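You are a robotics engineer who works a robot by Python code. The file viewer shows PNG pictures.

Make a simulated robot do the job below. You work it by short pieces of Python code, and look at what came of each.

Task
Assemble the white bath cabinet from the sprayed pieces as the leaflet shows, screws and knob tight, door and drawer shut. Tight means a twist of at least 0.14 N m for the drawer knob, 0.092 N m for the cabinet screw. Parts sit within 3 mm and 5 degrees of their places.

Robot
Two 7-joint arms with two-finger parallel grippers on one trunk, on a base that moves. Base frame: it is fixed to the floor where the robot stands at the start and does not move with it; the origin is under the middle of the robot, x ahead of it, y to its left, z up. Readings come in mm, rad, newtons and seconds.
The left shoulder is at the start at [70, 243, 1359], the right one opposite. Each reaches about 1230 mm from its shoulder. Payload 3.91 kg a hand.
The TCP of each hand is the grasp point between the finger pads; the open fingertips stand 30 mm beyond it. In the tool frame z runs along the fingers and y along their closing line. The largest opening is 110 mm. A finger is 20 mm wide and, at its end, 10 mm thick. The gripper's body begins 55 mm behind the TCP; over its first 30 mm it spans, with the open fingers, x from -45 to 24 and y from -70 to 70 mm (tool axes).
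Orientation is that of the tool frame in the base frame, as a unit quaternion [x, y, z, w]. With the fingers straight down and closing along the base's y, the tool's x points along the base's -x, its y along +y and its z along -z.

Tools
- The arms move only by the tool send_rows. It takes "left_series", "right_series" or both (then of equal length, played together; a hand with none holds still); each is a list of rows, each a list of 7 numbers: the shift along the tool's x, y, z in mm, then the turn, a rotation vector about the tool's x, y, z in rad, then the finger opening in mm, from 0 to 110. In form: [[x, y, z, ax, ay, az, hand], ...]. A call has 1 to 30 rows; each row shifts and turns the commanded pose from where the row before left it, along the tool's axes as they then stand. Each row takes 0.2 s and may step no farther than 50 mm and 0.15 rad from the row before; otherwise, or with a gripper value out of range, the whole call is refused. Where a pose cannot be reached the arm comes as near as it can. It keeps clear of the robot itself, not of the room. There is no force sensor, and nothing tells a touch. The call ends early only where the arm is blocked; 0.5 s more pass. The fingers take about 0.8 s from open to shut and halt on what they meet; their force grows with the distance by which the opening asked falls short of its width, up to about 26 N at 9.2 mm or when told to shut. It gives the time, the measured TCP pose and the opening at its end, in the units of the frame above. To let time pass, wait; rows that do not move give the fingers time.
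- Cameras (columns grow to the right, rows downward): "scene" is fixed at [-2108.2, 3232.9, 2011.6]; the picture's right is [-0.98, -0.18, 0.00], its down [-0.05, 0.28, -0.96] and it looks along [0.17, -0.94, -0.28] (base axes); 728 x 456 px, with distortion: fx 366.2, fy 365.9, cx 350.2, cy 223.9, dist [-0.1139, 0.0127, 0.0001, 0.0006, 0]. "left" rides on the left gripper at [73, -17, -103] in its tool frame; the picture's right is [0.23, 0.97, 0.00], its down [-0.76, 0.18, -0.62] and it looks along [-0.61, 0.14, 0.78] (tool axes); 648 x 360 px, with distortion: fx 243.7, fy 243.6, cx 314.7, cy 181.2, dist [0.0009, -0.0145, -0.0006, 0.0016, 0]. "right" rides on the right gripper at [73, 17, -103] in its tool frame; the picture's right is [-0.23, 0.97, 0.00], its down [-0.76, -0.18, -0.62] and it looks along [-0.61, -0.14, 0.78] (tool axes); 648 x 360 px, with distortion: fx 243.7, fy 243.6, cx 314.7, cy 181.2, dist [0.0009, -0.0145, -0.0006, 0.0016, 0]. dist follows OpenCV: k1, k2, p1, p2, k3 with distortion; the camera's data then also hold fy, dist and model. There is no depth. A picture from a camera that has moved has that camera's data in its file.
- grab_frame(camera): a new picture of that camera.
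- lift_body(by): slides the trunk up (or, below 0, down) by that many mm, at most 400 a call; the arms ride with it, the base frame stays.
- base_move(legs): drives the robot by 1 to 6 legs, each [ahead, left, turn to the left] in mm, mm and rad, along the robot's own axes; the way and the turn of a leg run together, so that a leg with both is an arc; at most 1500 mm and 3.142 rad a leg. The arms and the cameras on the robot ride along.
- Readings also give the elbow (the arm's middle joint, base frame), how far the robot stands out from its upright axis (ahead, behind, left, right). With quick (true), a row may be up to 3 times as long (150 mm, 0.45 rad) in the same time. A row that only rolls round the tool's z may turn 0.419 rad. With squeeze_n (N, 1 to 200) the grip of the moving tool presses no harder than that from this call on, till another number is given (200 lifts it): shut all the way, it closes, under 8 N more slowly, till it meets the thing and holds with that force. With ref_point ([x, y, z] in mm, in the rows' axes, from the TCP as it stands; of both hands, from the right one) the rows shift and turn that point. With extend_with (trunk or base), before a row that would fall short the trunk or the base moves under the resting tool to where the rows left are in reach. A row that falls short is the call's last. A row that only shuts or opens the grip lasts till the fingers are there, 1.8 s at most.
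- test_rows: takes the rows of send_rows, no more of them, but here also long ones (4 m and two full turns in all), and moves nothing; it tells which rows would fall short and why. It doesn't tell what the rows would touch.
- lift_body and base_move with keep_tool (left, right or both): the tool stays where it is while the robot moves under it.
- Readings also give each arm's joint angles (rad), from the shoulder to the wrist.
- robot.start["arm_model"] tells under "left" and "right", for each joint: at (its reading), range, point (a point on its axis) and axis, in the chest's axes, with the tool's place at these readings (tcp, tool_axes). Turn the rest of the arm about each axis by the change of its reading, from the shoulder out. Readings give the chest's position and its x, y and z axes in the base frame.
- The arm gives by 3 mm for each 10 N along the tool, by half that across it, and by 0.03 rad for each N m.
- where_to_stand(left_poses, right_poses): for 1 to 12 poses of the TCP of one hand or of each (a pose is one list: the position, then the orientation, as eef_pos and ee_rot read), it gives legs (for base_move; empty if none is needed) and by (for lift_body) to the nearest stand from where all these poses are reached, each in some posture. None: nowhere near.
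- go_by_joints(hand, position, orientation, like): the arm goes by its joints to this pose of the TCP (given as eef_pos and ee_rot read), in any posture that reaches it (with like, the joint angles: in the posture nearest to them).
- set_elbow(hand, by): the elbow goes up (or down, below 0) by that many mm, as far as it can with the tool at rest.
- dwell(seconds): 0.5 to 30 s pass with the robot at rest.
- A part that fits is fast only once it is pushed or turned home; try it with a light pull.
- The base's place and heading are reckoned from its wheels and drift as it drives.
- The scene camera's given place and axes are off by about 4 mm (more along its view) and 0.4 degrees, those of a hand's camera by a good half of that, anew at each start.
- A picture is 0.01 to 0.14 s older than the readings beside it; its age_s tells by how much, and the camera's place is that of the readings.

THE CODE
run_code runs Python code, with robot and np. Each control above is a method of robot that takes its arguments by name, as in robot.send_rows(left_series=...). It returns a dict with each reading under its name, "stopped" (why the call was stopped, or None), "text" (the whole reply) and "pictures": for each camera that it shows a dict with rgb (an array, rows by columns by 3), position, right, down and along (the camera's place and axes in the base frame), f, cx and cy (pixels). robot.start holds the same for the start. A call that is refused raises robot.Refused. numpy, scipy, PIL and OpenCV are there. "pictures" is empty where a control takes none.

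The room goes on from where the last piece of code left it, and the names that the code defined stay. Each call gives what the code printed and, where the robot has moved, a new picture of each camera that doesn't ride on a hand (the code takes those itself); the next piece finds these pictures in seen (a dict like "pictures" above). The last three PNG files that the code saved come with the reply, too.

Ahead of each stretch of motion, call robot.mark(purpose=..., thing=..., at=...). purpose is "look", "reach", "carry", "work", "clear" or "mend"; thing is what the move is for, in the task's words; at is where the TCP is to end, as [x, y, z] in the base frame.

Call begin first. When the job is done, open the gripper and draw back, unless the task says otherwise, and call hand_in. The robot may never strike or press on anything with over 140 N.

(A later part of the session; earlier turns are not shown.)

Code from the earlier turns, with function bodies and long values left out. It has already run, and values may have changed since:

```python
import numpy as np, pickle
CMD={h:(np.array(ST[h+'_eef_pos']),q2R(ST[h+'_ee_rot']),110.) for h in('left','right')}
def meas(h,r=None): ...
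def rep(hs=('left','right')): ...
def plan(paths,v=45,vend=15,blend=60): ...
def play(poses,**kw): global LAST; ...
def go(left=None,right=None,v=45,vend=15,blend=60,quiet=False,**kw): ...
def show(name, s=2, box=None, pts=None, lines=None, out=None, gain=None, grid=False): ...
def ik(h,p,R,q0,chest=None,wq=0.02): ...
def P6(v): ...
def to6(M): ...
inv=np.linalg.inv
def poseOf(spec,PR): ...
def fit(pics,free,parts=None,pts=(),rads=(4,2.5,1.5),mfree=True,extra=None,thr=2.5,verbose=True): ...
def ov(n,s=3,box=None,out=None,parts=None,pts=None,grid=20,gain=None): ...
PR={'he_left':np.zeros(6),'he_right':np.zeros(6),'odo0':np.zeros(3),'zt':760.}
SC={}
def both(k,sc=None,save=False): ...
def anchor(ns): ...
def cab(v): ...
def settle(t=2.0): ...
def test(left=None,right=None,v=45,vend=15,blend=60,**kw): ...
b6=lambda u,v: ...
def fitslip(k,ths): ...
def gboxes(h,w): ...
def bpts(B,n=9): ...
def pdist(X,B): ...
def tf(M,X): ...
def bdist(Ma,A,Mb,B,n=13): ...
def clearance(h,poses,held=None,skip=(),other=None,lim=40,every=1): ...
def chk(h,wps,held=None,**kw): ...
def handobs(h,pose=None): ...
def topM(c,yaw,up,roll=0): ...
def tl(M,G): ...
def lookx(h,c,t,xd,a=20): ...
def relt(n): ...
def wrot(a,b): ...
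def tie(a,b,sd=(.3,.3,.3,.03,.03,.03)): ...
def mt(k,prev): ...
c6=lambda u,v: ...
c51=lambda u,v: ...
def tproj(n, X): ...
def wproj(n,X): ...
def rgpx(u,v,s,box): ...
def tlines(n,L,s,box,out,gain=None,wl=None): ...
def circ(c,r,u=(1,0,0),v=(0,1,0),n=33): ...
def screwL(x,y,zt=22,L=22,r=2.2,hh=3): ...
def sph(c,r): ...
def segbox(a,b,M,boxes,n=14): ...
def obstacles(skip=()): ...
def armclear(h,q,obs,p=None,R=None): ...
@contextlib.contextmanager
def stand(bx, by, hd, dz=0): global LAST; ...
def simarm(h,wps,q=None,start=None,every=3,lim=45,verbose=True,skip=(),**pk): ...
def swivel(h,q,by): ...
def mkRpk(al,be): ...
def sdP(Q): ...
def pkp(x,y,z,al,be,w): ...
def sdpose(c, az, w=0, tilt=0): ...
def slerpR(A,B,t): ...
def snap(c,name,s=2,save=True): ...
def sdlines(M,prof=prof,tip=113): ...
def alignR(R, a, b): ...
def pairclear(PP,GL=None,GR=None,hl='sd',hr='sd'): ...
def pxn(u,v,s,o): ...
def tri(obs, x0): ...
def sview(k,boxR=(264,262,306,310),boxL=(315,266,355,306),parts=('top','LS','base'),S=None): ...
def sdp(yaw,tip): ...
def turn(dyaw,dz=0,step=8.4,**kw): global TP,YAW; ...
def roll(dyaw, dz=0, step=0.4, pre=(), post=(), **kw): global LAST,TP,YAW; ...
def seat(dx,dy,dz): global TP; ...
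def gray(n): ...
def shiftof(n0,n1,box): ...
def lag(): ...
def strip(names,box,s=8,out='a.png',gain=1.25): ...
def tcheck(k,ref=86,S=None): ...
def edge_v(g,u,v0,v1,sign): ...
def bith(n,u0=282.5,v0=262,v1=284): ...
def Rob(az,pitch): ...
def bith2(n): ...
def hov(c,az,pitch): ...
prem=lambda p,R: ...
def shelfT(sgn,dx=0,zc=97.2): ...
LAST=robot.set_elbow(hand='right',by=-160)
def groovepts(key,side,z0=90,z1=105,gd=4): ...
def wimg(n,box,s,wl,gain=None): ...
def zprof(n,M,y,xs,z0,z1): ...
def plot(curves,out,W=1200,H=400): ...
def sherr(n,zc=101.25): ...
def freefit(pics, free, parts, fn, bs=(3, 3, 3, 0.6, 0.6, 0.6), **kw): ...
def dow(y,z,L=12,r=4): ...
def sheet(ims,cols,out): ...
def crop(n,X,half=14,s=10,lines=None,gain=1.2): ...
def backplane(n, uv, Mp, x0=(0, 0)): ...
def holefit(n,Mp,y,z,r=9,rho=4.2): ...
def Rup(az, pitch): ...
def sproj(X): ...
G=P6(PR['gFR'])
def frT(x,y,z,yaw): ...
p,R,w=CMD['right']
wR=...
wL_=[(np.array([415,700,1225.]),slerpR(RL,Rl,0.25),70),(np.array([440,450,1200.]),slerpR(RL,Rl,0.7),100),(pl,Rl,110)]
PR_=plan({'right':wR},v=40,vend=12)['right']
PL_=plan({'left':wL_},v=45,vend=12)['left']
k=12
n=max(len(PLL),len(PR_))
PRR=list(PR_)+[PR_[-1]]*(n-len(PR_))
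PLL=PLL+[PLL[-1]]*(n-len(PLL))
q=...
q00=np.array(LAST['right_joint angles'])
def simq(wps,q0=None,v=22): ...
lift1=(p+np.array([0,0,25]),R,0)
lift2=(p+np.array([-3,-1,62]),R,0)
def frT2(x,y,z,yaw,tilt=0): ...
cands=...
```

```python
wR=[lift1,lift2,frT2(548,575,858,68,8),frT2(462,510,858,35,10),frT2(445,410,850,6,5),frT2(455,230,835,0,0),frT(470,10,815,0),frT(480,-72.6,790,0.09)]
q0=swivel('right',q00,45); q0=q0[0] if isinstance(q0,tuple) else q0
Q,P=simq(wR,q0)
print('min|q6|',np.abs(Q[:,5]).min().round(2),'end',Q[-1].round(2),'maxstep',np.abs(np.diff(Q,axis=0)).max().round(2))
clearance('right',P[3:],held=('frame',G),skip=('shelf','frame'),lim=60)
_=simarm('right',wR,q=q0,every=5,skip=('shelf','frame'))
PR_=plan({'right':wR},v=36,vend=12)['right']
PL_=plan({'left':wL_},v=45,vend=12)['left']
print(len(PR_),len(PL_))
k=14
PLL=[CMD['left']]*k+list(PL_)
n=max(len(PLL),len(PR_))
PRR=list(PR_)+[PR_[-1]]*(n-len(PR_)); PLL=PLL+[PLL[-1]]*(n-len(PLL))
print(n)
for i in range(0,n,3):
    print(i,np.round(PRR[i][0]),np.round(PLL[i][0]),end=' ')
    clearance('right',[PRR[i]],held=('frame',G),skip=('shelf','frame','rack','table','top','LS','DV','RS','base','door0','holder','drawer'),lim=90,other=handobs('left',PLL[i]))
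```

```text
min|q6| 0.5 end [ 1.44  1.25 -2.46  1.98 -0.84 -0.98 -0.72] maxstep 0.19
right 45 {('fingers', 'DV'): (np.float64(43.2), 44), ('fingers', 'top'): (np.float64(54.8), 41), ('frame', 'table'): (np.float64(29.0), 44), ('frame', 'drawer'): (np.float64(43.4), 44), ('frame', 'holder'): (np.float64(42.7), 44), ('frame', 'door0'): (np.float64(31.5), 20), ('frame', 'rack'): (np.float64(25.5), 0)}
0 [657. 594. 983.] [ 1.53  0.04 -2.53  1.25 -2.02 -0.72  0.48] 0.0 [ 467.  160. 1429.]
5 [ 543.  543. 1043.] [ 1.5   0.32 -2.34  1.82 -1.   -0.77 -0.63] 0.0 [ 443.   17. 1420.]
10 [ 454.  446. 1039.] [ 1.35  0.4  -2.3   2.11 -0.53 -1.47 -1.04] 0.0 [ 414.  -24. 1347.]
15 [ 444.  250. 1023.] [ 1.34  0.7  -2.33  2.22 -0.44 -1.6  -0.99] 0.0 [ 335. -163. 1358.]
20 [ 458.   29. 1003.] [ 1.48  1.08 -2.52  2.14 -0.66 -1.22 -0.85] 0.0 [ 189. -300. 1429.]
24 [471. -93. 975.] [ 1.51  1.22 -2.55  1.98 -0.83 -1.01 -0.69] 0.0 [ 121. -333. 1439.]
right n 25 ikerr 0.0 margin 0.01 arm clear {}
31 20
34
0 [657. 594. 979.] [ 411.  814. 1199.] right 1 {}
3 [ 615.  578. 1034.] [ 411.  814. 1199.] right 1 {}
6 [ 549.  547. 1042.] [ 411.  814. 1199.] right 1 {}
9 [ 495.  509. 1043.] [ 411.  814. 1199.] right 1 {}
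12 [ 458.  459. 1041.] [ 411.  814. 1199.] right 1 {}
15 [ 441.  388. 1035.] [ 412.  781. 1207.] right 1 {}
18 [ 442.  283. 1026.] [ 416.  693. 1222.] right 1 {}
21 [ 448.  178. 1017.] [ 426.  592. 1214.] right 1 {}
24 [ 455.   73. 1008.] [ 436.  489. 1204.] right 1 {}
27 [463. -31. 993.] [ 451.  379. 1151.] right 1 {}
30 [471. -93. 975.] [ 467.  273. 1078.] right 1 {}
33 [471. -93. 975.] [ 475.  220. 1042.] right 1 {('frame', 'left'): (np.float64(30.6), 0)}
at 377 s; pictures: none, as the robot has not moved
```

```python
robot.mark(purpose='carry',thing='front frame',at=[471,-93,975])
r=robot.set_elbow(hand='right',by=50); LAST.update(r)
print(r['stopped'],np.round(r['right_joint angles'],2),r['right_elbow'])
ok=play({'left':PLL,'right':PRR})
rep()
settle(1.5)
both(125)
ov('R125',2,out='a.png'); ov('L125',2,out='b.png')
```

```text
None [ 1.52  0.05 -2.53  1.26 -1.99 -0.74  0.44] [466.7, 154.3, 1424.0]
left pos [ 473.6  218.3 1040.4] err [-1.2 -1.9 -1.2] rot err deg [0.12 0.32 0.07] w 109.4 j [1.122, 0.456, -1.74, 1.963, 0.4, -0.63, -0.997] elb [387.9, 850.0, 1259.1]
right pos [471.1 -94.9 970.7] err [ 0.5 -1.6 -4.2] rot err deg [ 0.27 -0.09 -0.16] w 30.0 j [1.051, 1.342, -1.997, 1.995, -0.855, -0.89, -0.846] elb [44.9, -351.3, 1391.4]
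t 386.8 stopped None trunk [-928.0, 12.0] base [-141.7, 409.8, -0.02]
at 387 s; pictures: scene, a.png, b.png
```

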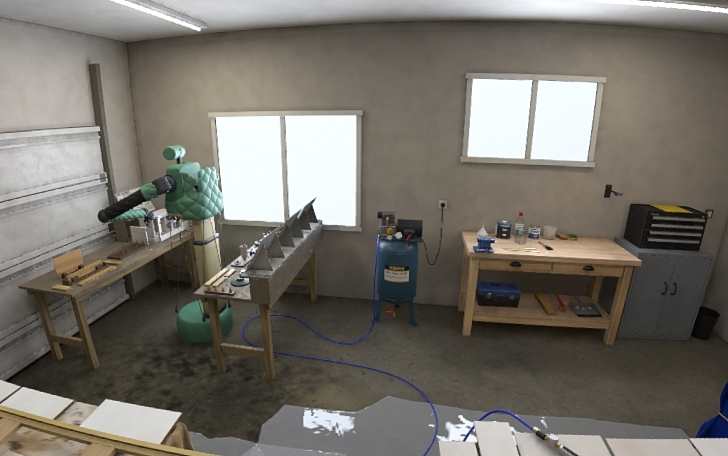

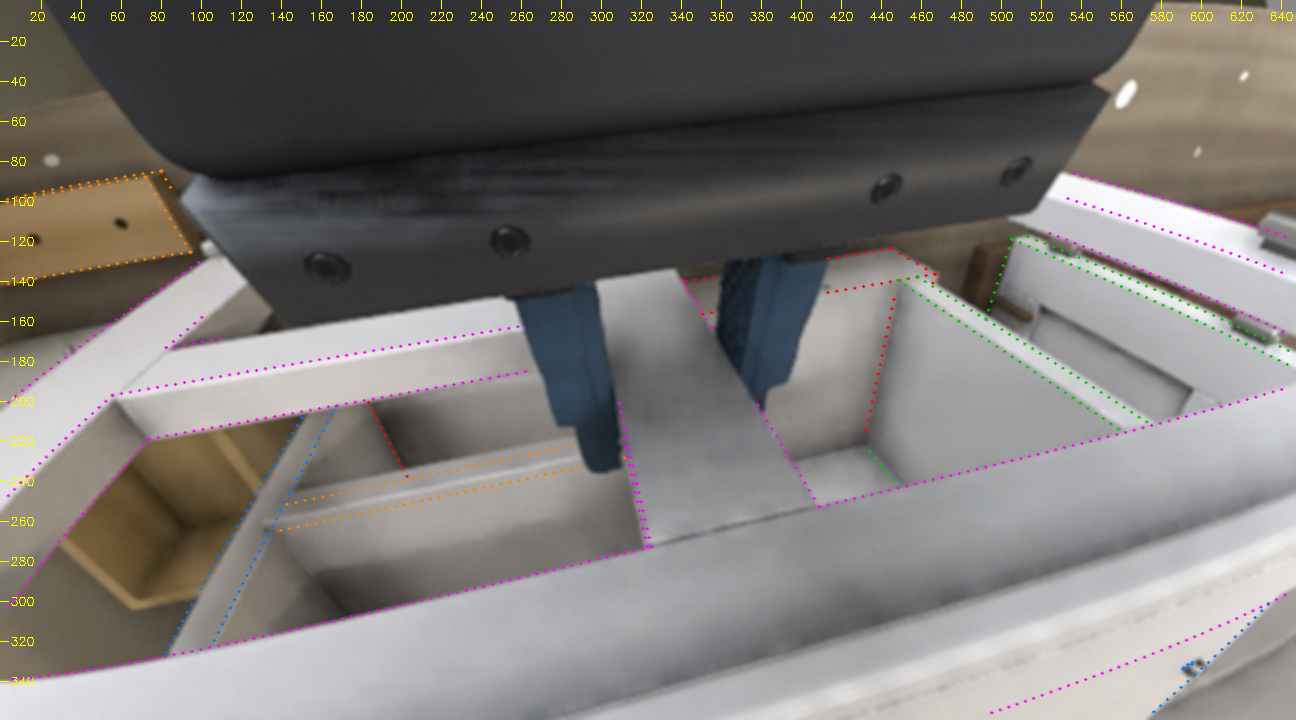

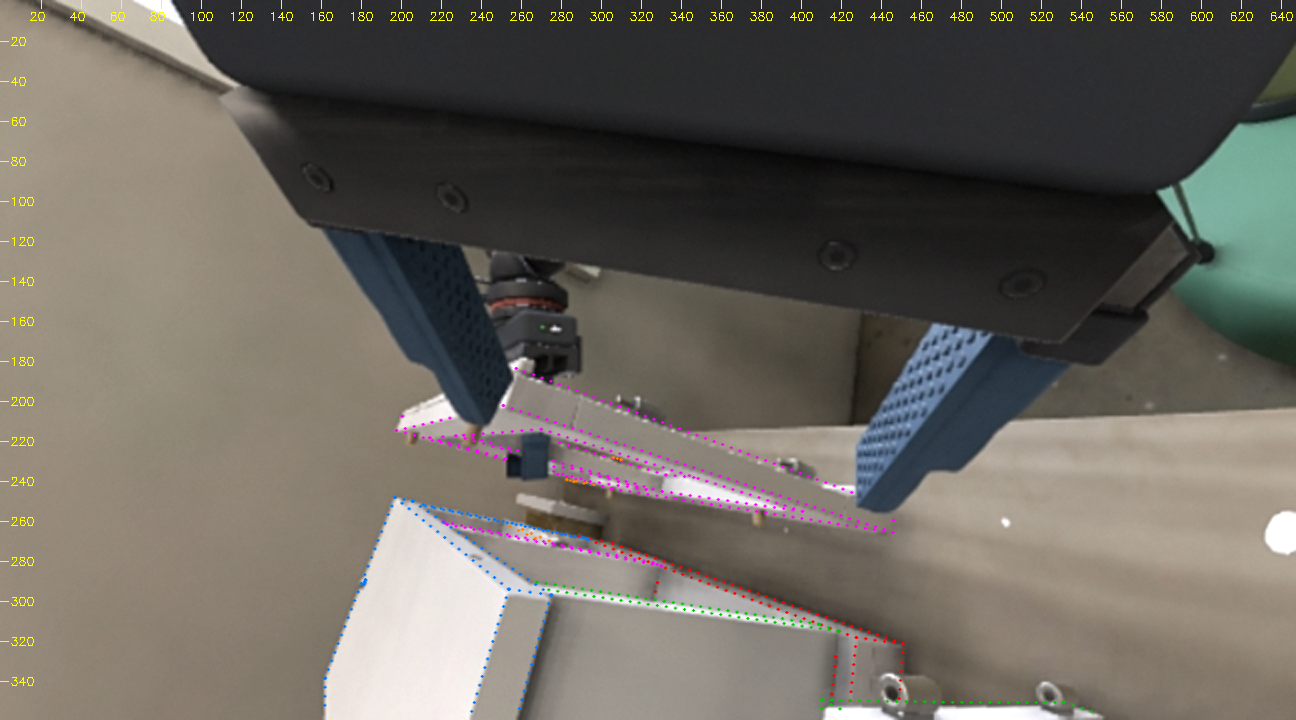

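```python
fit(['R125','L125'],{'gFR':(1,1,1,.6,.6,.6),'cSH':(8,.01,.3,.01,.01,.01),'base0':(1.5,1.5,.3,.05,.05,.4)},parts=['frame','base','LS','DV','RS','top','shelf','back'],rads=(6,4,2.5,1.5))
ov('R125',4,box=(60,170,360,350),out='a.png'); ov('L125',4,box=(170,170,470,360),out='b.png')
```

```text
R125 base:56/0.57 LS:74/0.36 RS:57/0.25 shelf:80/0.54 frame:466/0.48 top:24/0.29 pts [0.2, 0.2, 0.0] m [-0.    0.85  0.42 -0.1  -0.   -0.06]
L125 base:94/0.37 LS:75/0.25 DV:50/0.57 RS:36/0.40 shelf:14/0.39 frame:277/0.26 top:109/0.15 pts [0.0] m [-1.09 -0.3   0.86 -0.07  0.05 -0.09]
  gFR [-172.64  -20.03   67.5  -145.72    0.04 -105.42] +- [0.11 0.14 0.13 0.06 0.04 0.07]
  cSH [ 145.78 -175.31  101.17  -69.28  -69.28   69.28] +- [0.27 0.01 0.26 0.01 0.01 0.01]
  base0 [545.92 -71.68 813.82  -0.04  -0.01  -0.05] +- [0.22 0.29 0.22 0.04 0.04 0.05]
at 387 s; pictures: a.png, b.png
```

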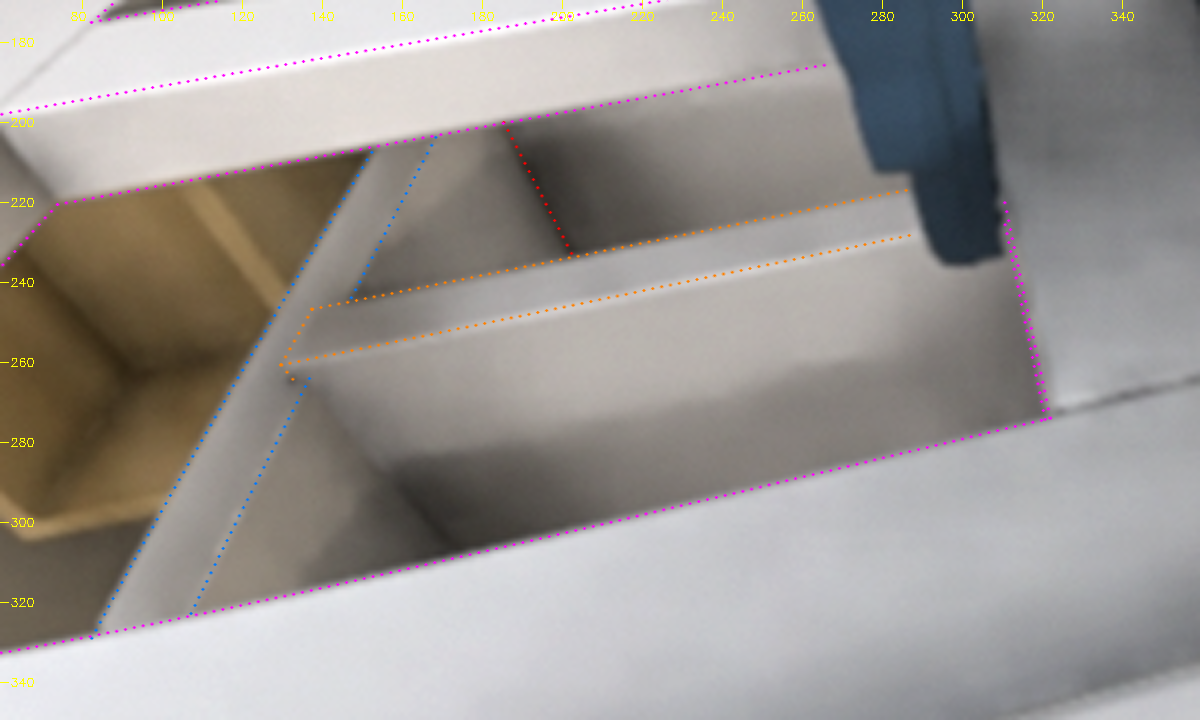

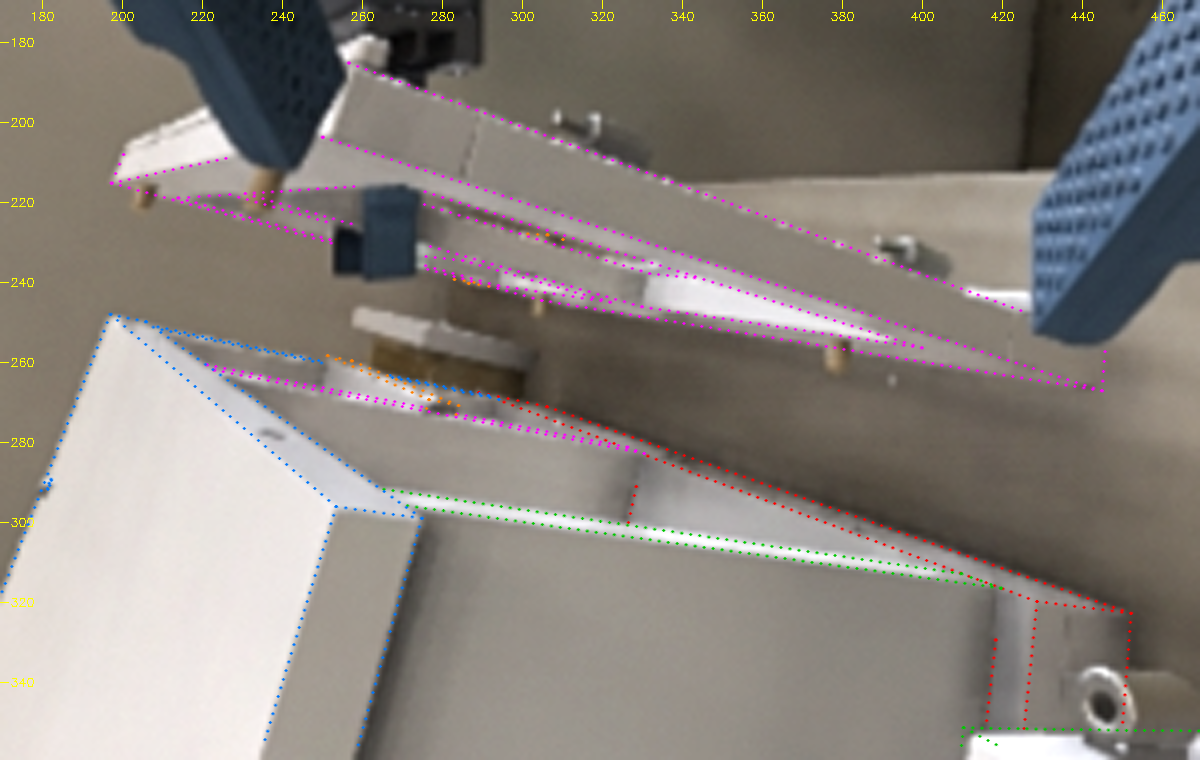

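```python
anchor(['R125','L125'])
Mh=poseOf(SC['L125']['frame'],PR)
def dowM(Mx,y,z,L=12.5,r=3.9):
    return [tf(Mx,np.array(circ((x,y,z),r,(0,1,0),(0,0,1),17))) for x in (0,L)]
ims=[crop('L125',tf(Mh,np.array([[6,y,z]]))[0],lines=dowM(Mh,y,z)) for y,z in [(119.5,259.9),(119.5,42.6),(-119.5,259.9),(-119.5,42.6)]]
C=cab([0,0,0,0,0,0])
ims+=[crop('L125',tf(C,np.array([[0,y,z]]))[0],lines=[tf(C,np.array(circ((0,y,z),4.2,(0,1,0),(0,0,1),17)))]) for y,z in [(119.5,209.4),(119.5,-7.9),(-119.5,209.4)]]
ims+=[crop('L125',tf(C,np.array([[0,-100,108]]))[0],half=28,s=5,lines=[tf(C,np.array([[x,y,108.3] for y in np.arange(-172,-26,8)])) for x in (0,)])]
sheet(ims,4,'a.png')
print(np.round(to6(inv(C)@Mh),2))
```

```text
right true-cmd [ 0.47  0.63 -2.35] [ 0.17  0.04 -0.11]
left true-cmd [-1.32 -0.14 -1.59] [0.14 0.33 0.26]
[-64.35  -0.8  -26.35   0.21  -0.11   0.17]
at 387 s; pictures: a.png
```

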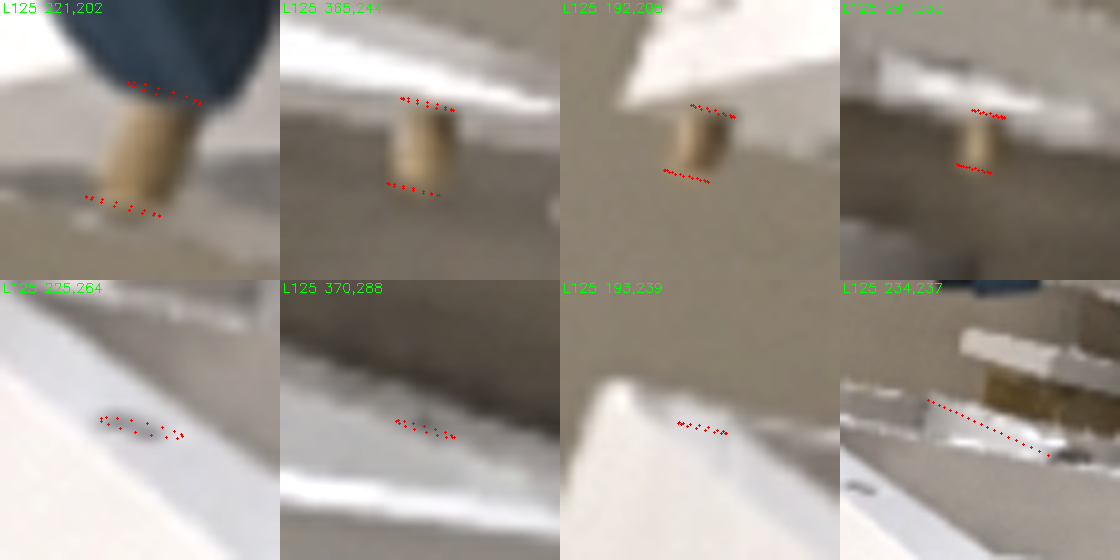

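```python
G=P6(PR['gFR'])
def frC(x,y=0,z=-50.5,rx=0,ry=0,rz=0):
    Tt=cab([0,0,0,0,0,0])@P6(np.array([x,y,z,rx,ry,rz],float))@inv(P6(PR['gFR']))
    return (Tt[:3,3],Tt[:3,:3],0)
wR=[frC(-40,0,57),frC(-24,0,60.5),frC(-11.5,0,60.5)]
P=plan({'right':wR},v=25,vend=3,blend=15)['right']
print(len(P),[np.round(x[0],1).tolist() for x in P])
clearance('right',P,held=('frame',G),skip=('shelf','frame'),lim=35,other=handobs('left'))
robot.mark(purpose='mend',thing='shelf',at=[round(float(x)) for x in wR[-1][0]])
go(right=wR,v=25,vend=3,blend=15)
settle(1.0)
both(126)
ov('R126',2,out='a.png'); ov('L126',4,box=(120,170,420,360),out='b.png')
```

```text
9 [[473.5, -92.5, 980.5], [478.2, -92.2, 996.6], [484.1, -91.9, 1016.7], [490.1, -91.5, 1036.8], [498.5, -91.1, 1055.5], [510.2, -91.1, 1058.9], [517.5, -91.1, 1059.5], [521.7, -91.1, 1059.5], [524.2, -91.1, 1059.5]]
right 9 {('fingers', 'DV'): (np.float64(23.0), 8), ('fingers', 'top'): (np.float64(8.6), 7), ('frame', 'LS'): (np.float64(11.5), 8), ('frame', 'DV'): (np.float64(11.0), 8), ('frame', 'RS'): (np.float64(11.4), 8), ('frame', 'top'): (np.float64(11.1), 8), ('frame', 'left'): (np.float64(26.9), 2), ('frame', 'drawer'): (np.float64(32.9), 3), ('frame', 'table'): (np.float64(33.9), 0)}
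right pos [ 524.5  -95.8 1056.2] err [ 0.3 -4.7 -3.3] rot err deg [ 0.28  0.01 -0.03] w 30.0 j [1.148, 1.391, -1.897, 2.053, -0.648, -0.775, -1.025] elb [33.1, -359.4, 1419.7]
t 389.0 stopped None trunk [-928.0, 12.0] base [-141.7, 409.7, -0.02]
at 389 s; pictures: scene, a.png, b.png
```

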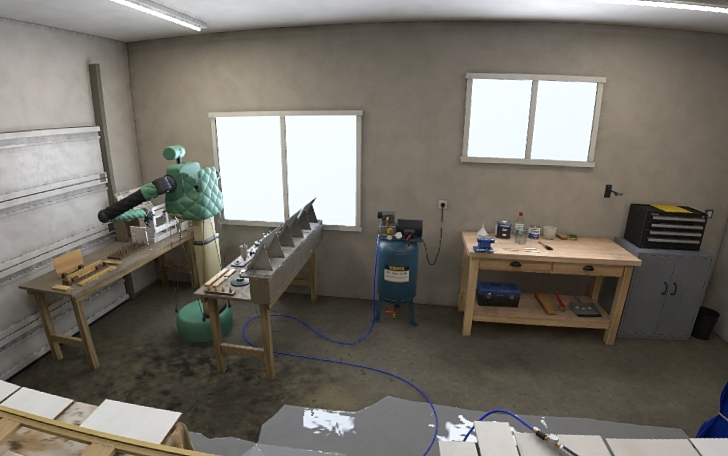

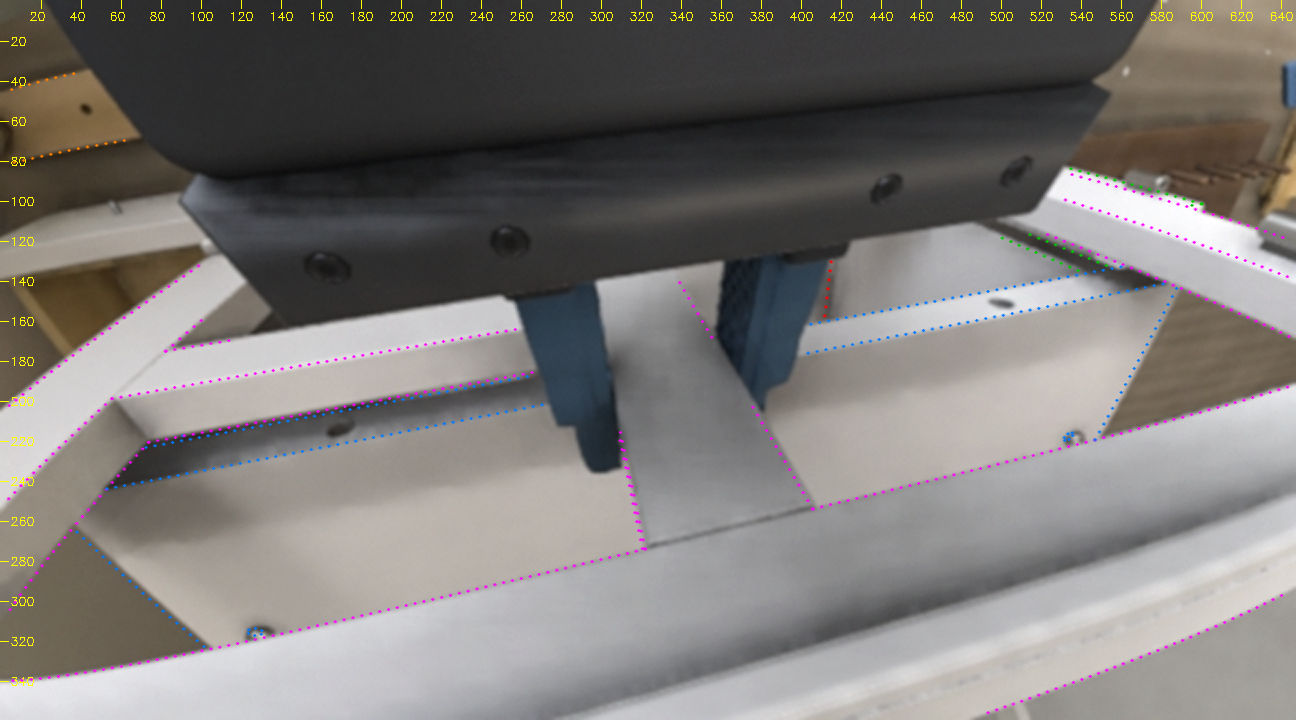

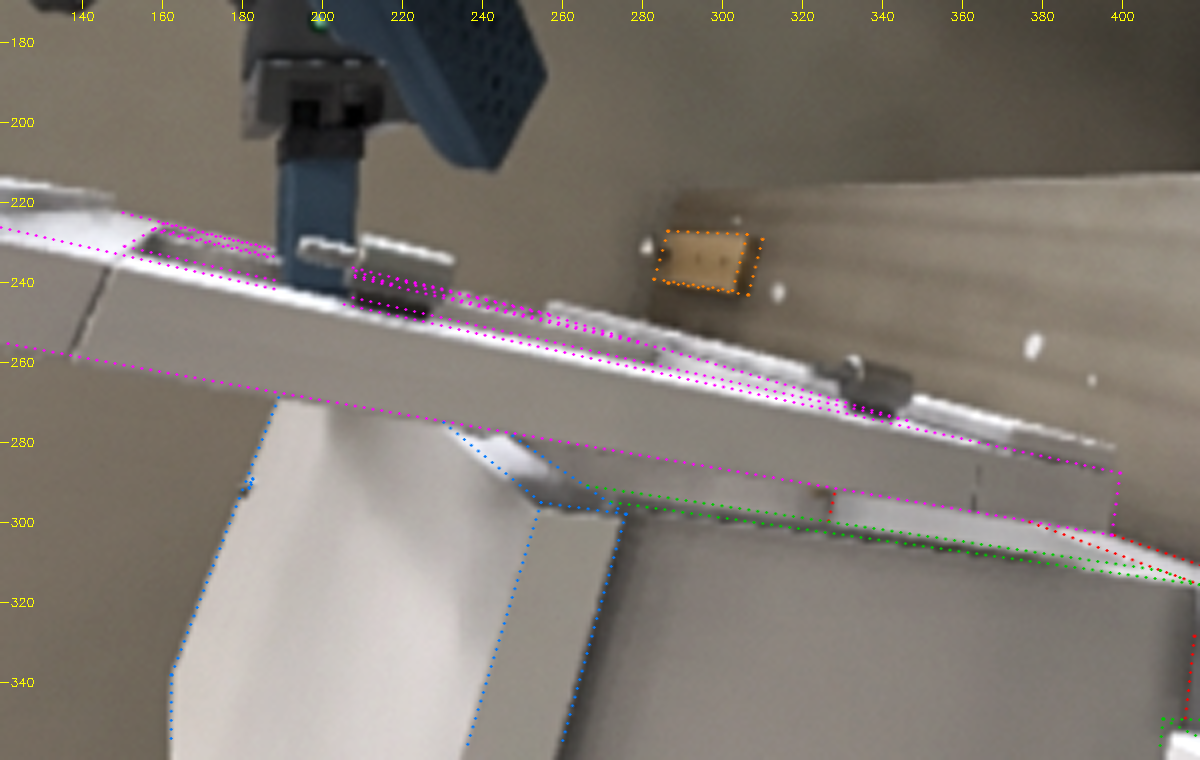

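```python
fit(['R125','L125','R126','L126'],{'gFR':(1,1,1,.6,.6,.6),'base0':(1.5,1.5,.3,.05,.05,.4)},parts=['frame','base','LS','DV','RS','top'],rads=(4,2.5,1.5))
C=cab([0,0,0,0,0,0])
def frerr(n):
    Mx=inv(cab([0,0,0,0,0,0]))@poseOf(SC[n]['frame'],PR)
    print(n,'frame in cab',np.round(to6(Mx),2))
    for y,z,hz in [(119.5,259.9,209.4),(-119.5,259.9,209.4),(119.5,42.6,-7.9),(-119.5,42.6,-7.9)]:
        X=tf(Mx,np.array([[12,y,z]]))[0]; print('   dowel',y,hz,np.round(X-[0,y,hz],2))
frerr('R126')
print(holefit('R126',C,-119.5,209.4),holefit('R126',C,119.5,209.4))
```

```text
R125 base:56/0.52 LS:74/0.35 RS:57/0.24 frame:474/0.42 top:24/0.27 pts [0.1, 0.1, 0.1] m [-0.1   0.75  0.48 -0.09 -0.01 -0.07]
L125 base:94/0.36 LS:75/0.24 DV:51/0.61 RS:36/0.36 frame:280/0.25 top:109/0.14 pts [0.1] m [-1.14 -0.57  0.88 -0.11  0.06 -0.11]
R126 base:5/1.45 LS:10/0.16 frame:498/0.73 top:185/0.32 pts [0.5] m [-0.12  2.27  0.36 -0.   -0.1  -0.02]
L126 base:45/0.24 LS:73/0.28 frame:307/0.56 top:74/0.12 pts [0.1, 0.1, 0.2] m [-1.19 -0.72  0.81 -0.17  0.   -0.05]
  gFR [-172.61  -20.12   67.42 -145.81    0.05 -105.46] +- [0.07 0.09 0.1  0.04 0.02 0.05]
  base0 [545.96 -71.77 813.82  -0.1   -0.01  -0.02] +- [0.18 0.22 0.2  0.03 0.04 0.04]
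R126 frame in cab [-11.7   -0.56  58.45   0.32   0.1   -0.06]
   dowel 119.5 209.4 [  0.89  -2.01 109.59]
   dowel -119.5 209.4 [  0.65  -2.01 108.27]
   dowel 119.5 -7.9 [  0.5   -0.81 109.6 ]
   dowel -119.5 -7.9 [  0.26  -0.8  108.27]
(np.float64(-121.15), np.float64(206.64), np.float64(13.88)) (np.float64(118.35), np.float64(210.17), np.float64(8.51))
at 389 s; pictures: none, as the robot has not moved
```

```python
PR['cSH'][0]=150.3
anchor(['R126','L126'])
G=P6(PR['gFR'])
wR=[frC(-31,0,60),frC(-33,0,-42),frC(-24,0,-49.8),frC(-16,0,-49.8)]
P=plan({'right':wR},v=25,vend=4,blend=12)['right']
print(len(P))
clearance('right',P,held=('frame',G),skip=('shelf','frame'),lim=25,other=handobs('left'))
robot.mark(purpose='carry',thing='front frame',at=[round(float(x)) for x in frC(0)[0]])
go(right=wR,v=25,vend=4,blend=12)
settle(1.5)
both(127)
fit(['R127','L127'],{'gFR':(.3,.3,.3,.2,.2,.2)},parts=['frame','base','LS','DV','RS','top','shelf'],rads=(4,2.5,1.5))
frerr('R127')
ov('R127',2,out='a.png'); ov('L127',4,box=(180,210,480,360),out='b.png')
```

```text
right true-cmd [ 0.29 -1.8  -2.2 ] [0.34 0.12 0.02]
left true-cmd [-0.16  0.64 -0.09] [-0.1  -0.03 -0.05]
9
right 9 {('fingers', 'DV'): (np.float64(-6.1), 8), ('frame', 'table'): (np.float64(2.7), 7), ('frame', 'base'): (np.float64(16.0), 8), ('frame', 'LS'): (np.float64(16.0), 8), ('frame', 'DV'): (np.float64(15.5), 8), ('frame', 'RS'): (np.float64(15.8), 8), ('frame', 'top'): (np.float64(15.6), 8), ('fingers', 'top'): (np.float64(8.6), 0)}
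right pos [518.9 -94.7 948.7] err [-1.  -3.1 -0.4] rot err deg [-0.06 -0.1  -0.06] w 30.0 j [1.019, 1.264, -1.934, 1.888, -0.826, -0.855, -0.843] elb [80.7, -342.0, 1371.3]
t 391.1 stopped None trunk [-928.0, 12.0] base [-141.7, 409.8, -0.02]
R127 base:22/0.45 LS:88/0.61 RS:58/0.68 shelf:81/1.07 frame:497/0.38 top:40/0.07 pts [0.3] m [ 0.13  1.    1.47 -0.18 -0.06 -0.06]
L127 base:55/0.41 LS:72/0.18 DV:4/0.50 RS:4/0.57 frame:215/0.40 top:104/0.18 pts [0.1, 0.3, 0.2] m [-1.21 -0.49  0.74 -0.09  0.12 -0.11]
  gFR [-172.79  -19.91   67.16 -145.72   -0.06 -105.66] +- [0.08 0.11 0.11 0.05 0.03 0.05]
R127 frame in cab [-16.69  -0.23 -49.09  -0.14   0.12  -0.04]
   dowel 119.5 209.4 [-4.04  0.41  1.08]
   dowel -119.5 209.4 [-4.2   0.41  1.69]
   dowel 119.5 -7.9 [-4.51 -0.13  1.09]
   dowel -119.5 -7.9 [-4.68 -0.13  1.69]
at 391 s; pictures: scene, a.png, b.png
```

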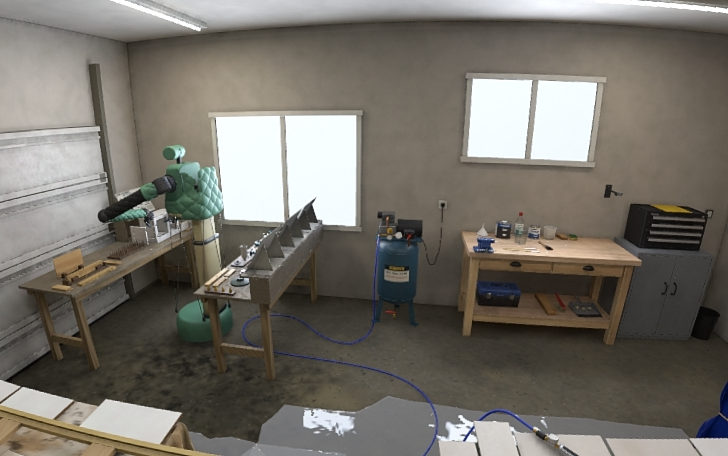

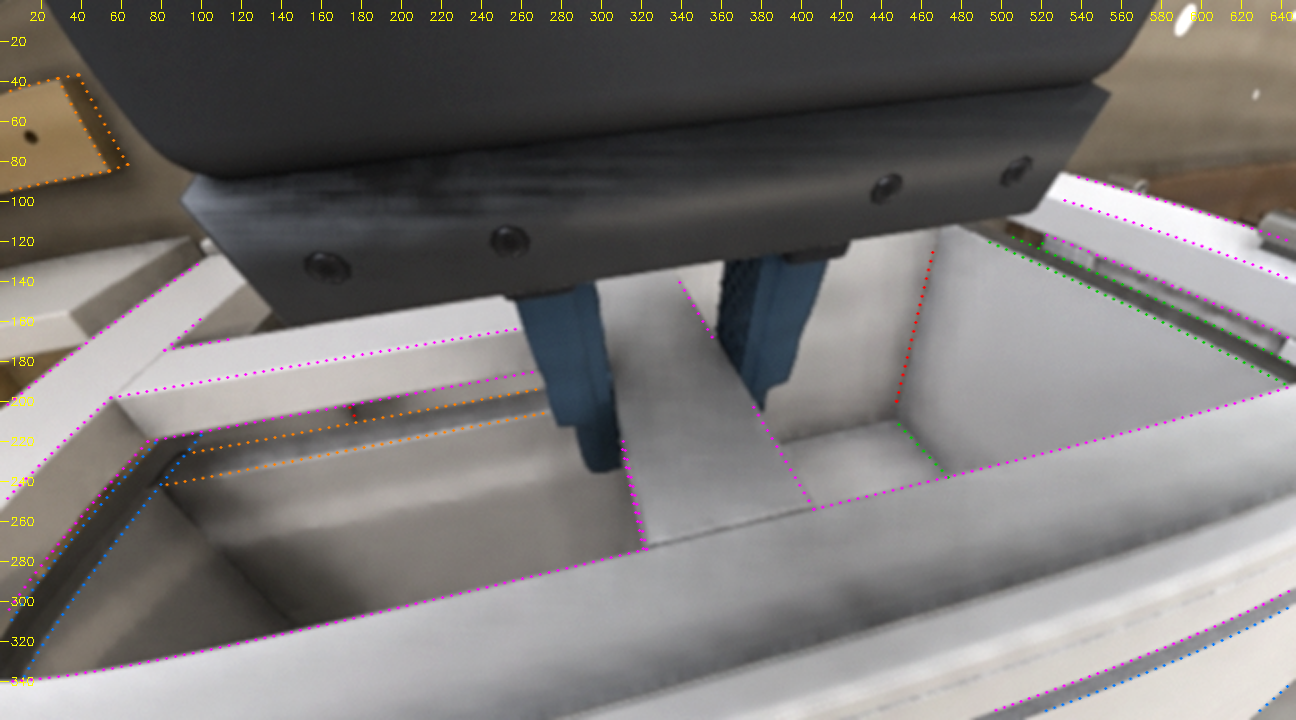

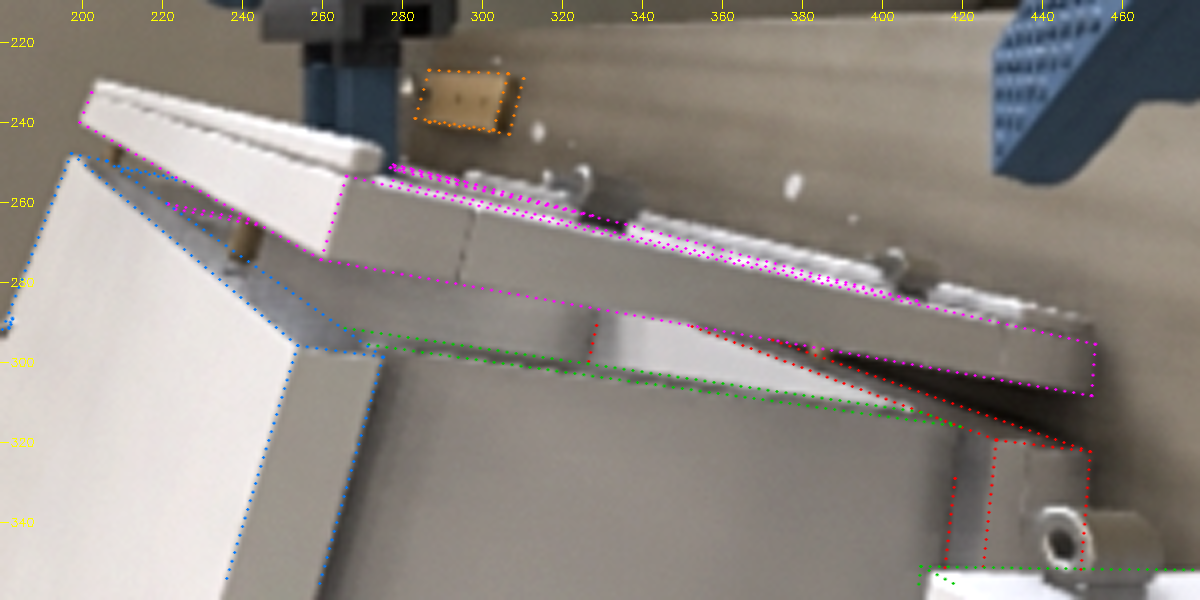

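```python
C=cab([0,0,0,0,0,0]); Mh=poseOf(SC['L127']['frame'],PR)
ims=[]
for (y,z,hz) in [(119.5,259.9,209.4),(119.5,42.6,-7.9),(-119.5,259.9,209.4)]:
    ims.append(crop('L127',tf(C,np.array([[-5,y,hz]]))[0],half=12,s=16,gain=1.3))
for (y,z,hz) in [(119.5,259.9,209.4),(119.5,42.6,-7.9),(-119.5,259.9,209.4)]:
    ims.append(crop('L127',tf(C,np.array([[-5,y,hz]]))[0],half=12,s=16,gain=1.3,lines=dowM(Mh,y,z,12,3.9)+[tf(C,np.array(circ((0,y,hz),4.2,(0,1,0),(0,0,1),33)))]))
sheet(ims,3,'a.png')
ov('L127',12,box=(240,240,310,310),out='b.png'); ov('L127',12,box=(400,280,470,335),out='c.png')
```

```text
at 391 s; pictures: a.png, b.png, c.png
```

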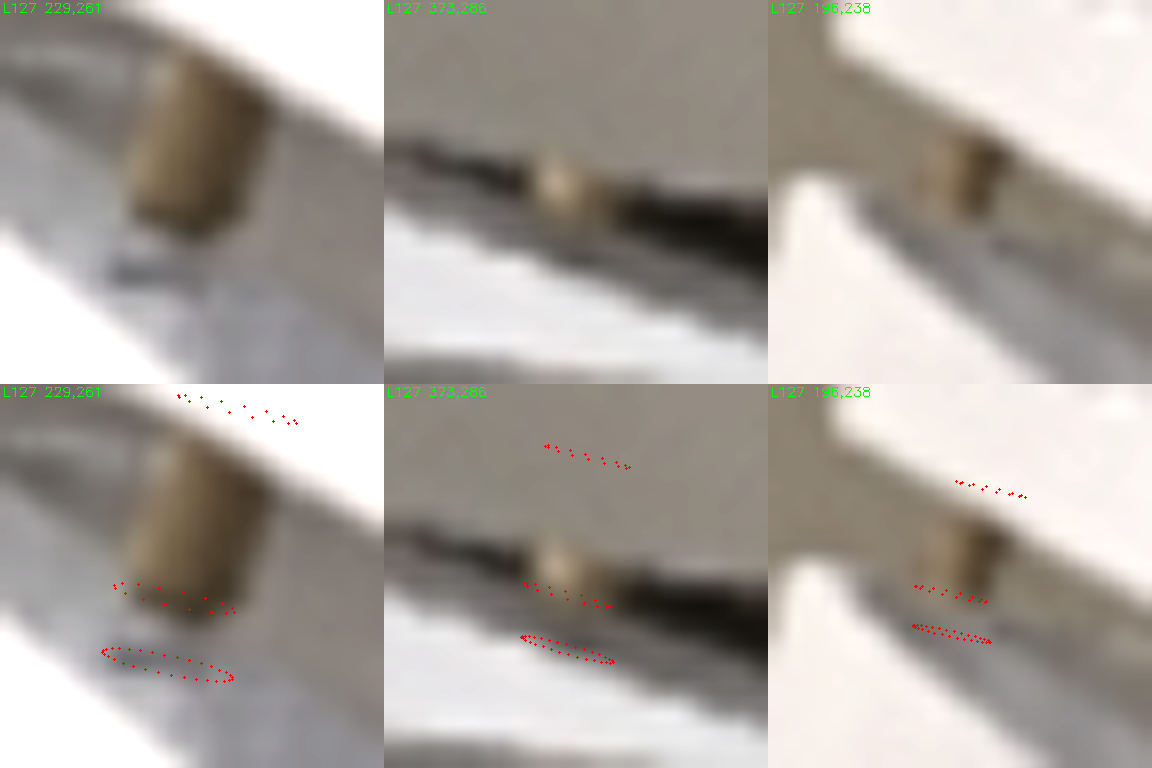

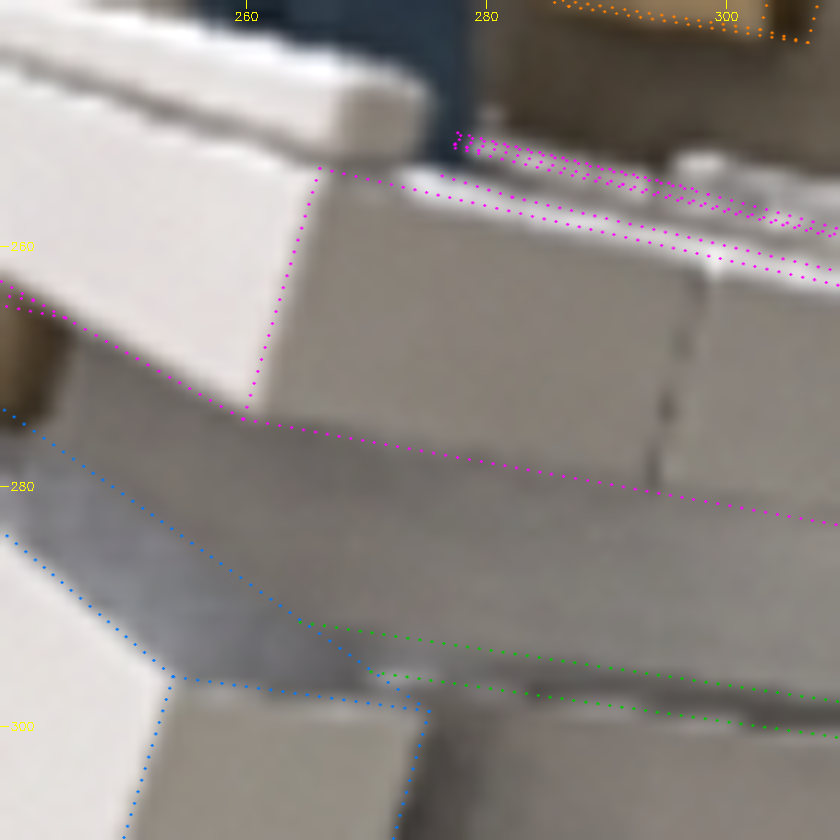

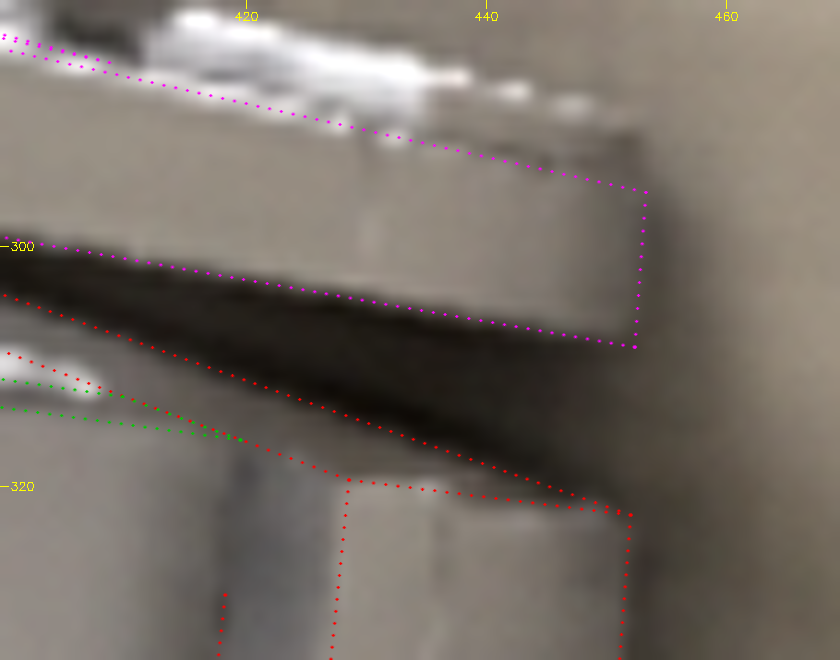

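```python
anchor(['R127','L127'])
robot.mark(purpose='carry',thing='front frame',at=[round(float(x)) for x in frC(0)[0]])
m0=meas('right')[0]
go(right=[frC(-14.5,-0.1,-49.9),frC(-7,-0.1,-49.9)],v=3,vend=2,blend=2)
settle(1.0)
both(128)
print(meas('right')[0]-m0)
b0=PR['base0'].copy()
fit(['R128','L128'],{'gFR':(.5,.5,.5,.5,.5,.5),'base0':(2,1,.1,.02,.02,.4)},parts=['frame','base','LS','DV','RS','top'],rads=(4,2.5,1.5))
frerr('R128')
ov('L128',4,box=(180,210,480,360),out='b.png')
```

```text
right true-cmd [-0.41  0.45  0.85] [-0.15 -0.01  0.05]
left true-cmd [ 0.06 -0.1   0.22] [ 0.06 -0.01  0.14]
right pos [526.9 -94.5 947.7] err [-1.9 -3.  -1.4] rot err deg [ 0.12  0.13 -0.01] w 30.0 j [1.054, 1.253, -1.962, 1.878, -0.812, -0.85, -0.838] elb [84.6, -337.1, 1369.0]
t 392.6 stopped None trunk [-928.0, 12.0] base [-141.7, 409.7, -0.02]
[ 8.   0.2 -1. ]
R128 base:18/0.57 LS:46/0.42 RS:27/0.13 frame:497/0.39 top:39/0.06 pts [0.3] m [-0.78  1.13 -0.01 -0.06 -0.   -0.09]
L128 base:32/0.61 LS:58/0.23 frame:220/0.38 top:88/0.14 pts [0.2, 0.2, 0.4] m [-0.92 -0.16  0.71 -0.08  0.04  0.05]
  gFR [-172.7   -20.03   67.38 -145.78   -0.03 -105.5 ] +- [0.09 0.11 0.13 0.06 0.03 0.06]
  base0 [545.86 -71.96 813.88  -0.09  -0.    -0.04] +- [0.34 0.32 0.1  0.02 0.02 0.07]
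R128 frame in cab [ -7.54  -0.17 -50.45   0.08   0.12   0.04]
   dowel 119.5 209.4 [ 4.92 -0.53  0.2 ]
   dowel -119.5 209.4 [ 5.09 -0.53 -0.14]
   dowel 119.5 -7.9 [ 4.46 -0.22  0.2 ]
   dowel -119.5 -7.9 [ 4.63 -0.22 -0.14]
at 393 s; pictures: scene, b.png
```

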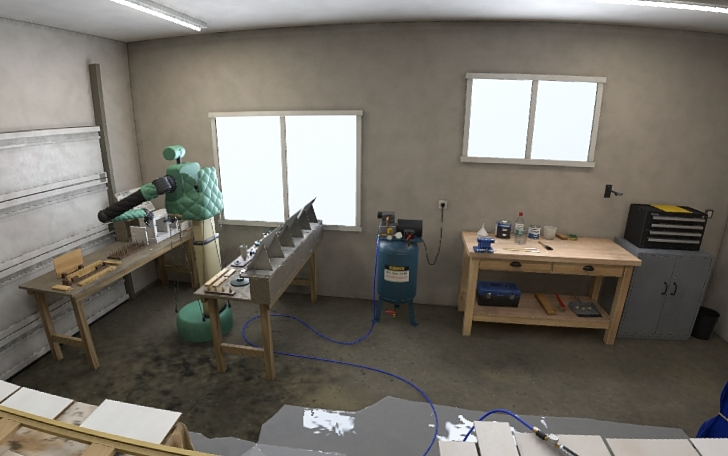

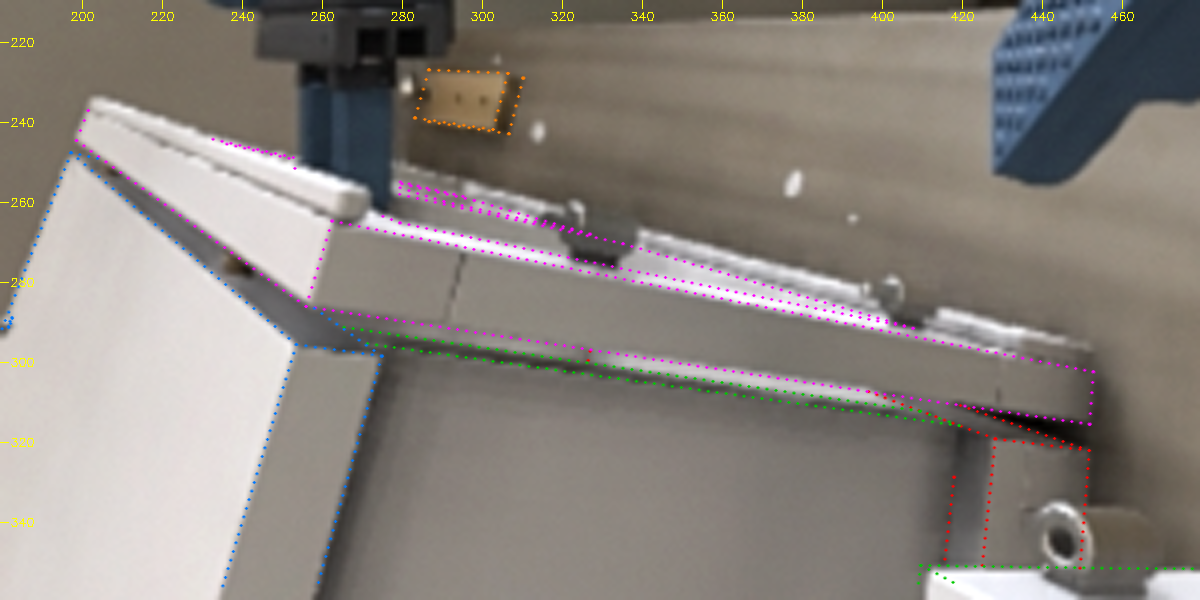

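```python
robot.mark(purpose='work',thing='front frame',at=[round(float(x)) for x in frC(0)[0]])
m0=meas('right')[0]
p,R,w=CMD['right']
go(right=[(p+np.array([9.5,0,0]),R,0)],v=3,vend=2)
settle(1.0)
both(129)
print(meas('right')[0]-m0)
fit(['R129','L129'],{'gFR':(.5,.5,.5,.8,.8,.8),'base0':(2,1,.1,.02,.3,.4)},parts=['frame','base','LS','DV','RS','top'],rads=(4,2.5,1.5))
frerr('R129')
show('L129',4,box=(180,210,480,360),out='b.png')
```

```text
right pos [536.4 -95.6 947.5] err [-1.9 -4.1 -1.6] rot err deg [ 0.12  0.04 -0.01] w 30.0 j [1.054, 1.243, -1.955, 1.862, -0.81, -0.843, -0.836] elb [92.2, -335.5, 1367.9]
t 393.9 stopped None trunk [-928.0, 12.0] base [-141.7, 409.7, -0.02]
[ 9.5 -1.1 -0.2]
R129 base:18/0.13 LS:11/0.22 frame:492/0.65 top:5/0.09 pts [0.1] m [-0.9   0.21 -1.26 -0.03 -0.11 -0.03]
L129 base:19/0.66 frame:244/0.36 top:64/0.08 pts [0.1, 0.1, 0.1] m [-0.15  0.17  1.28  0.02 -0.03 -0.02]
  gFR [-173.26  -19.9    66.96 -145.47    0.06 -105.78] +- [0.1  0.12 0.14 0.06 0.03 0.07]
  base0 [547.25 -72.95 813.92  -0.08  -0.04   0.24] +- [0.71 0.34 0.1  0.02 0.14 0.15]
R129 frame in cab [ -1.76   0.3  -50.65   0.05   0.3   -0.16]
   dowel 119.5 209.4 [11.93  0.02 -0.1 ]
   dowel -119.5 209.4 [11.27  0.02 -0.32]
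   dowel 119.5 -7.9 [10.79  0.23 -0.1 ]
   dowel -119.5 -7.9 [10.13  0.23 -0.32]
at 394 s; pictures: scene, b.png
```

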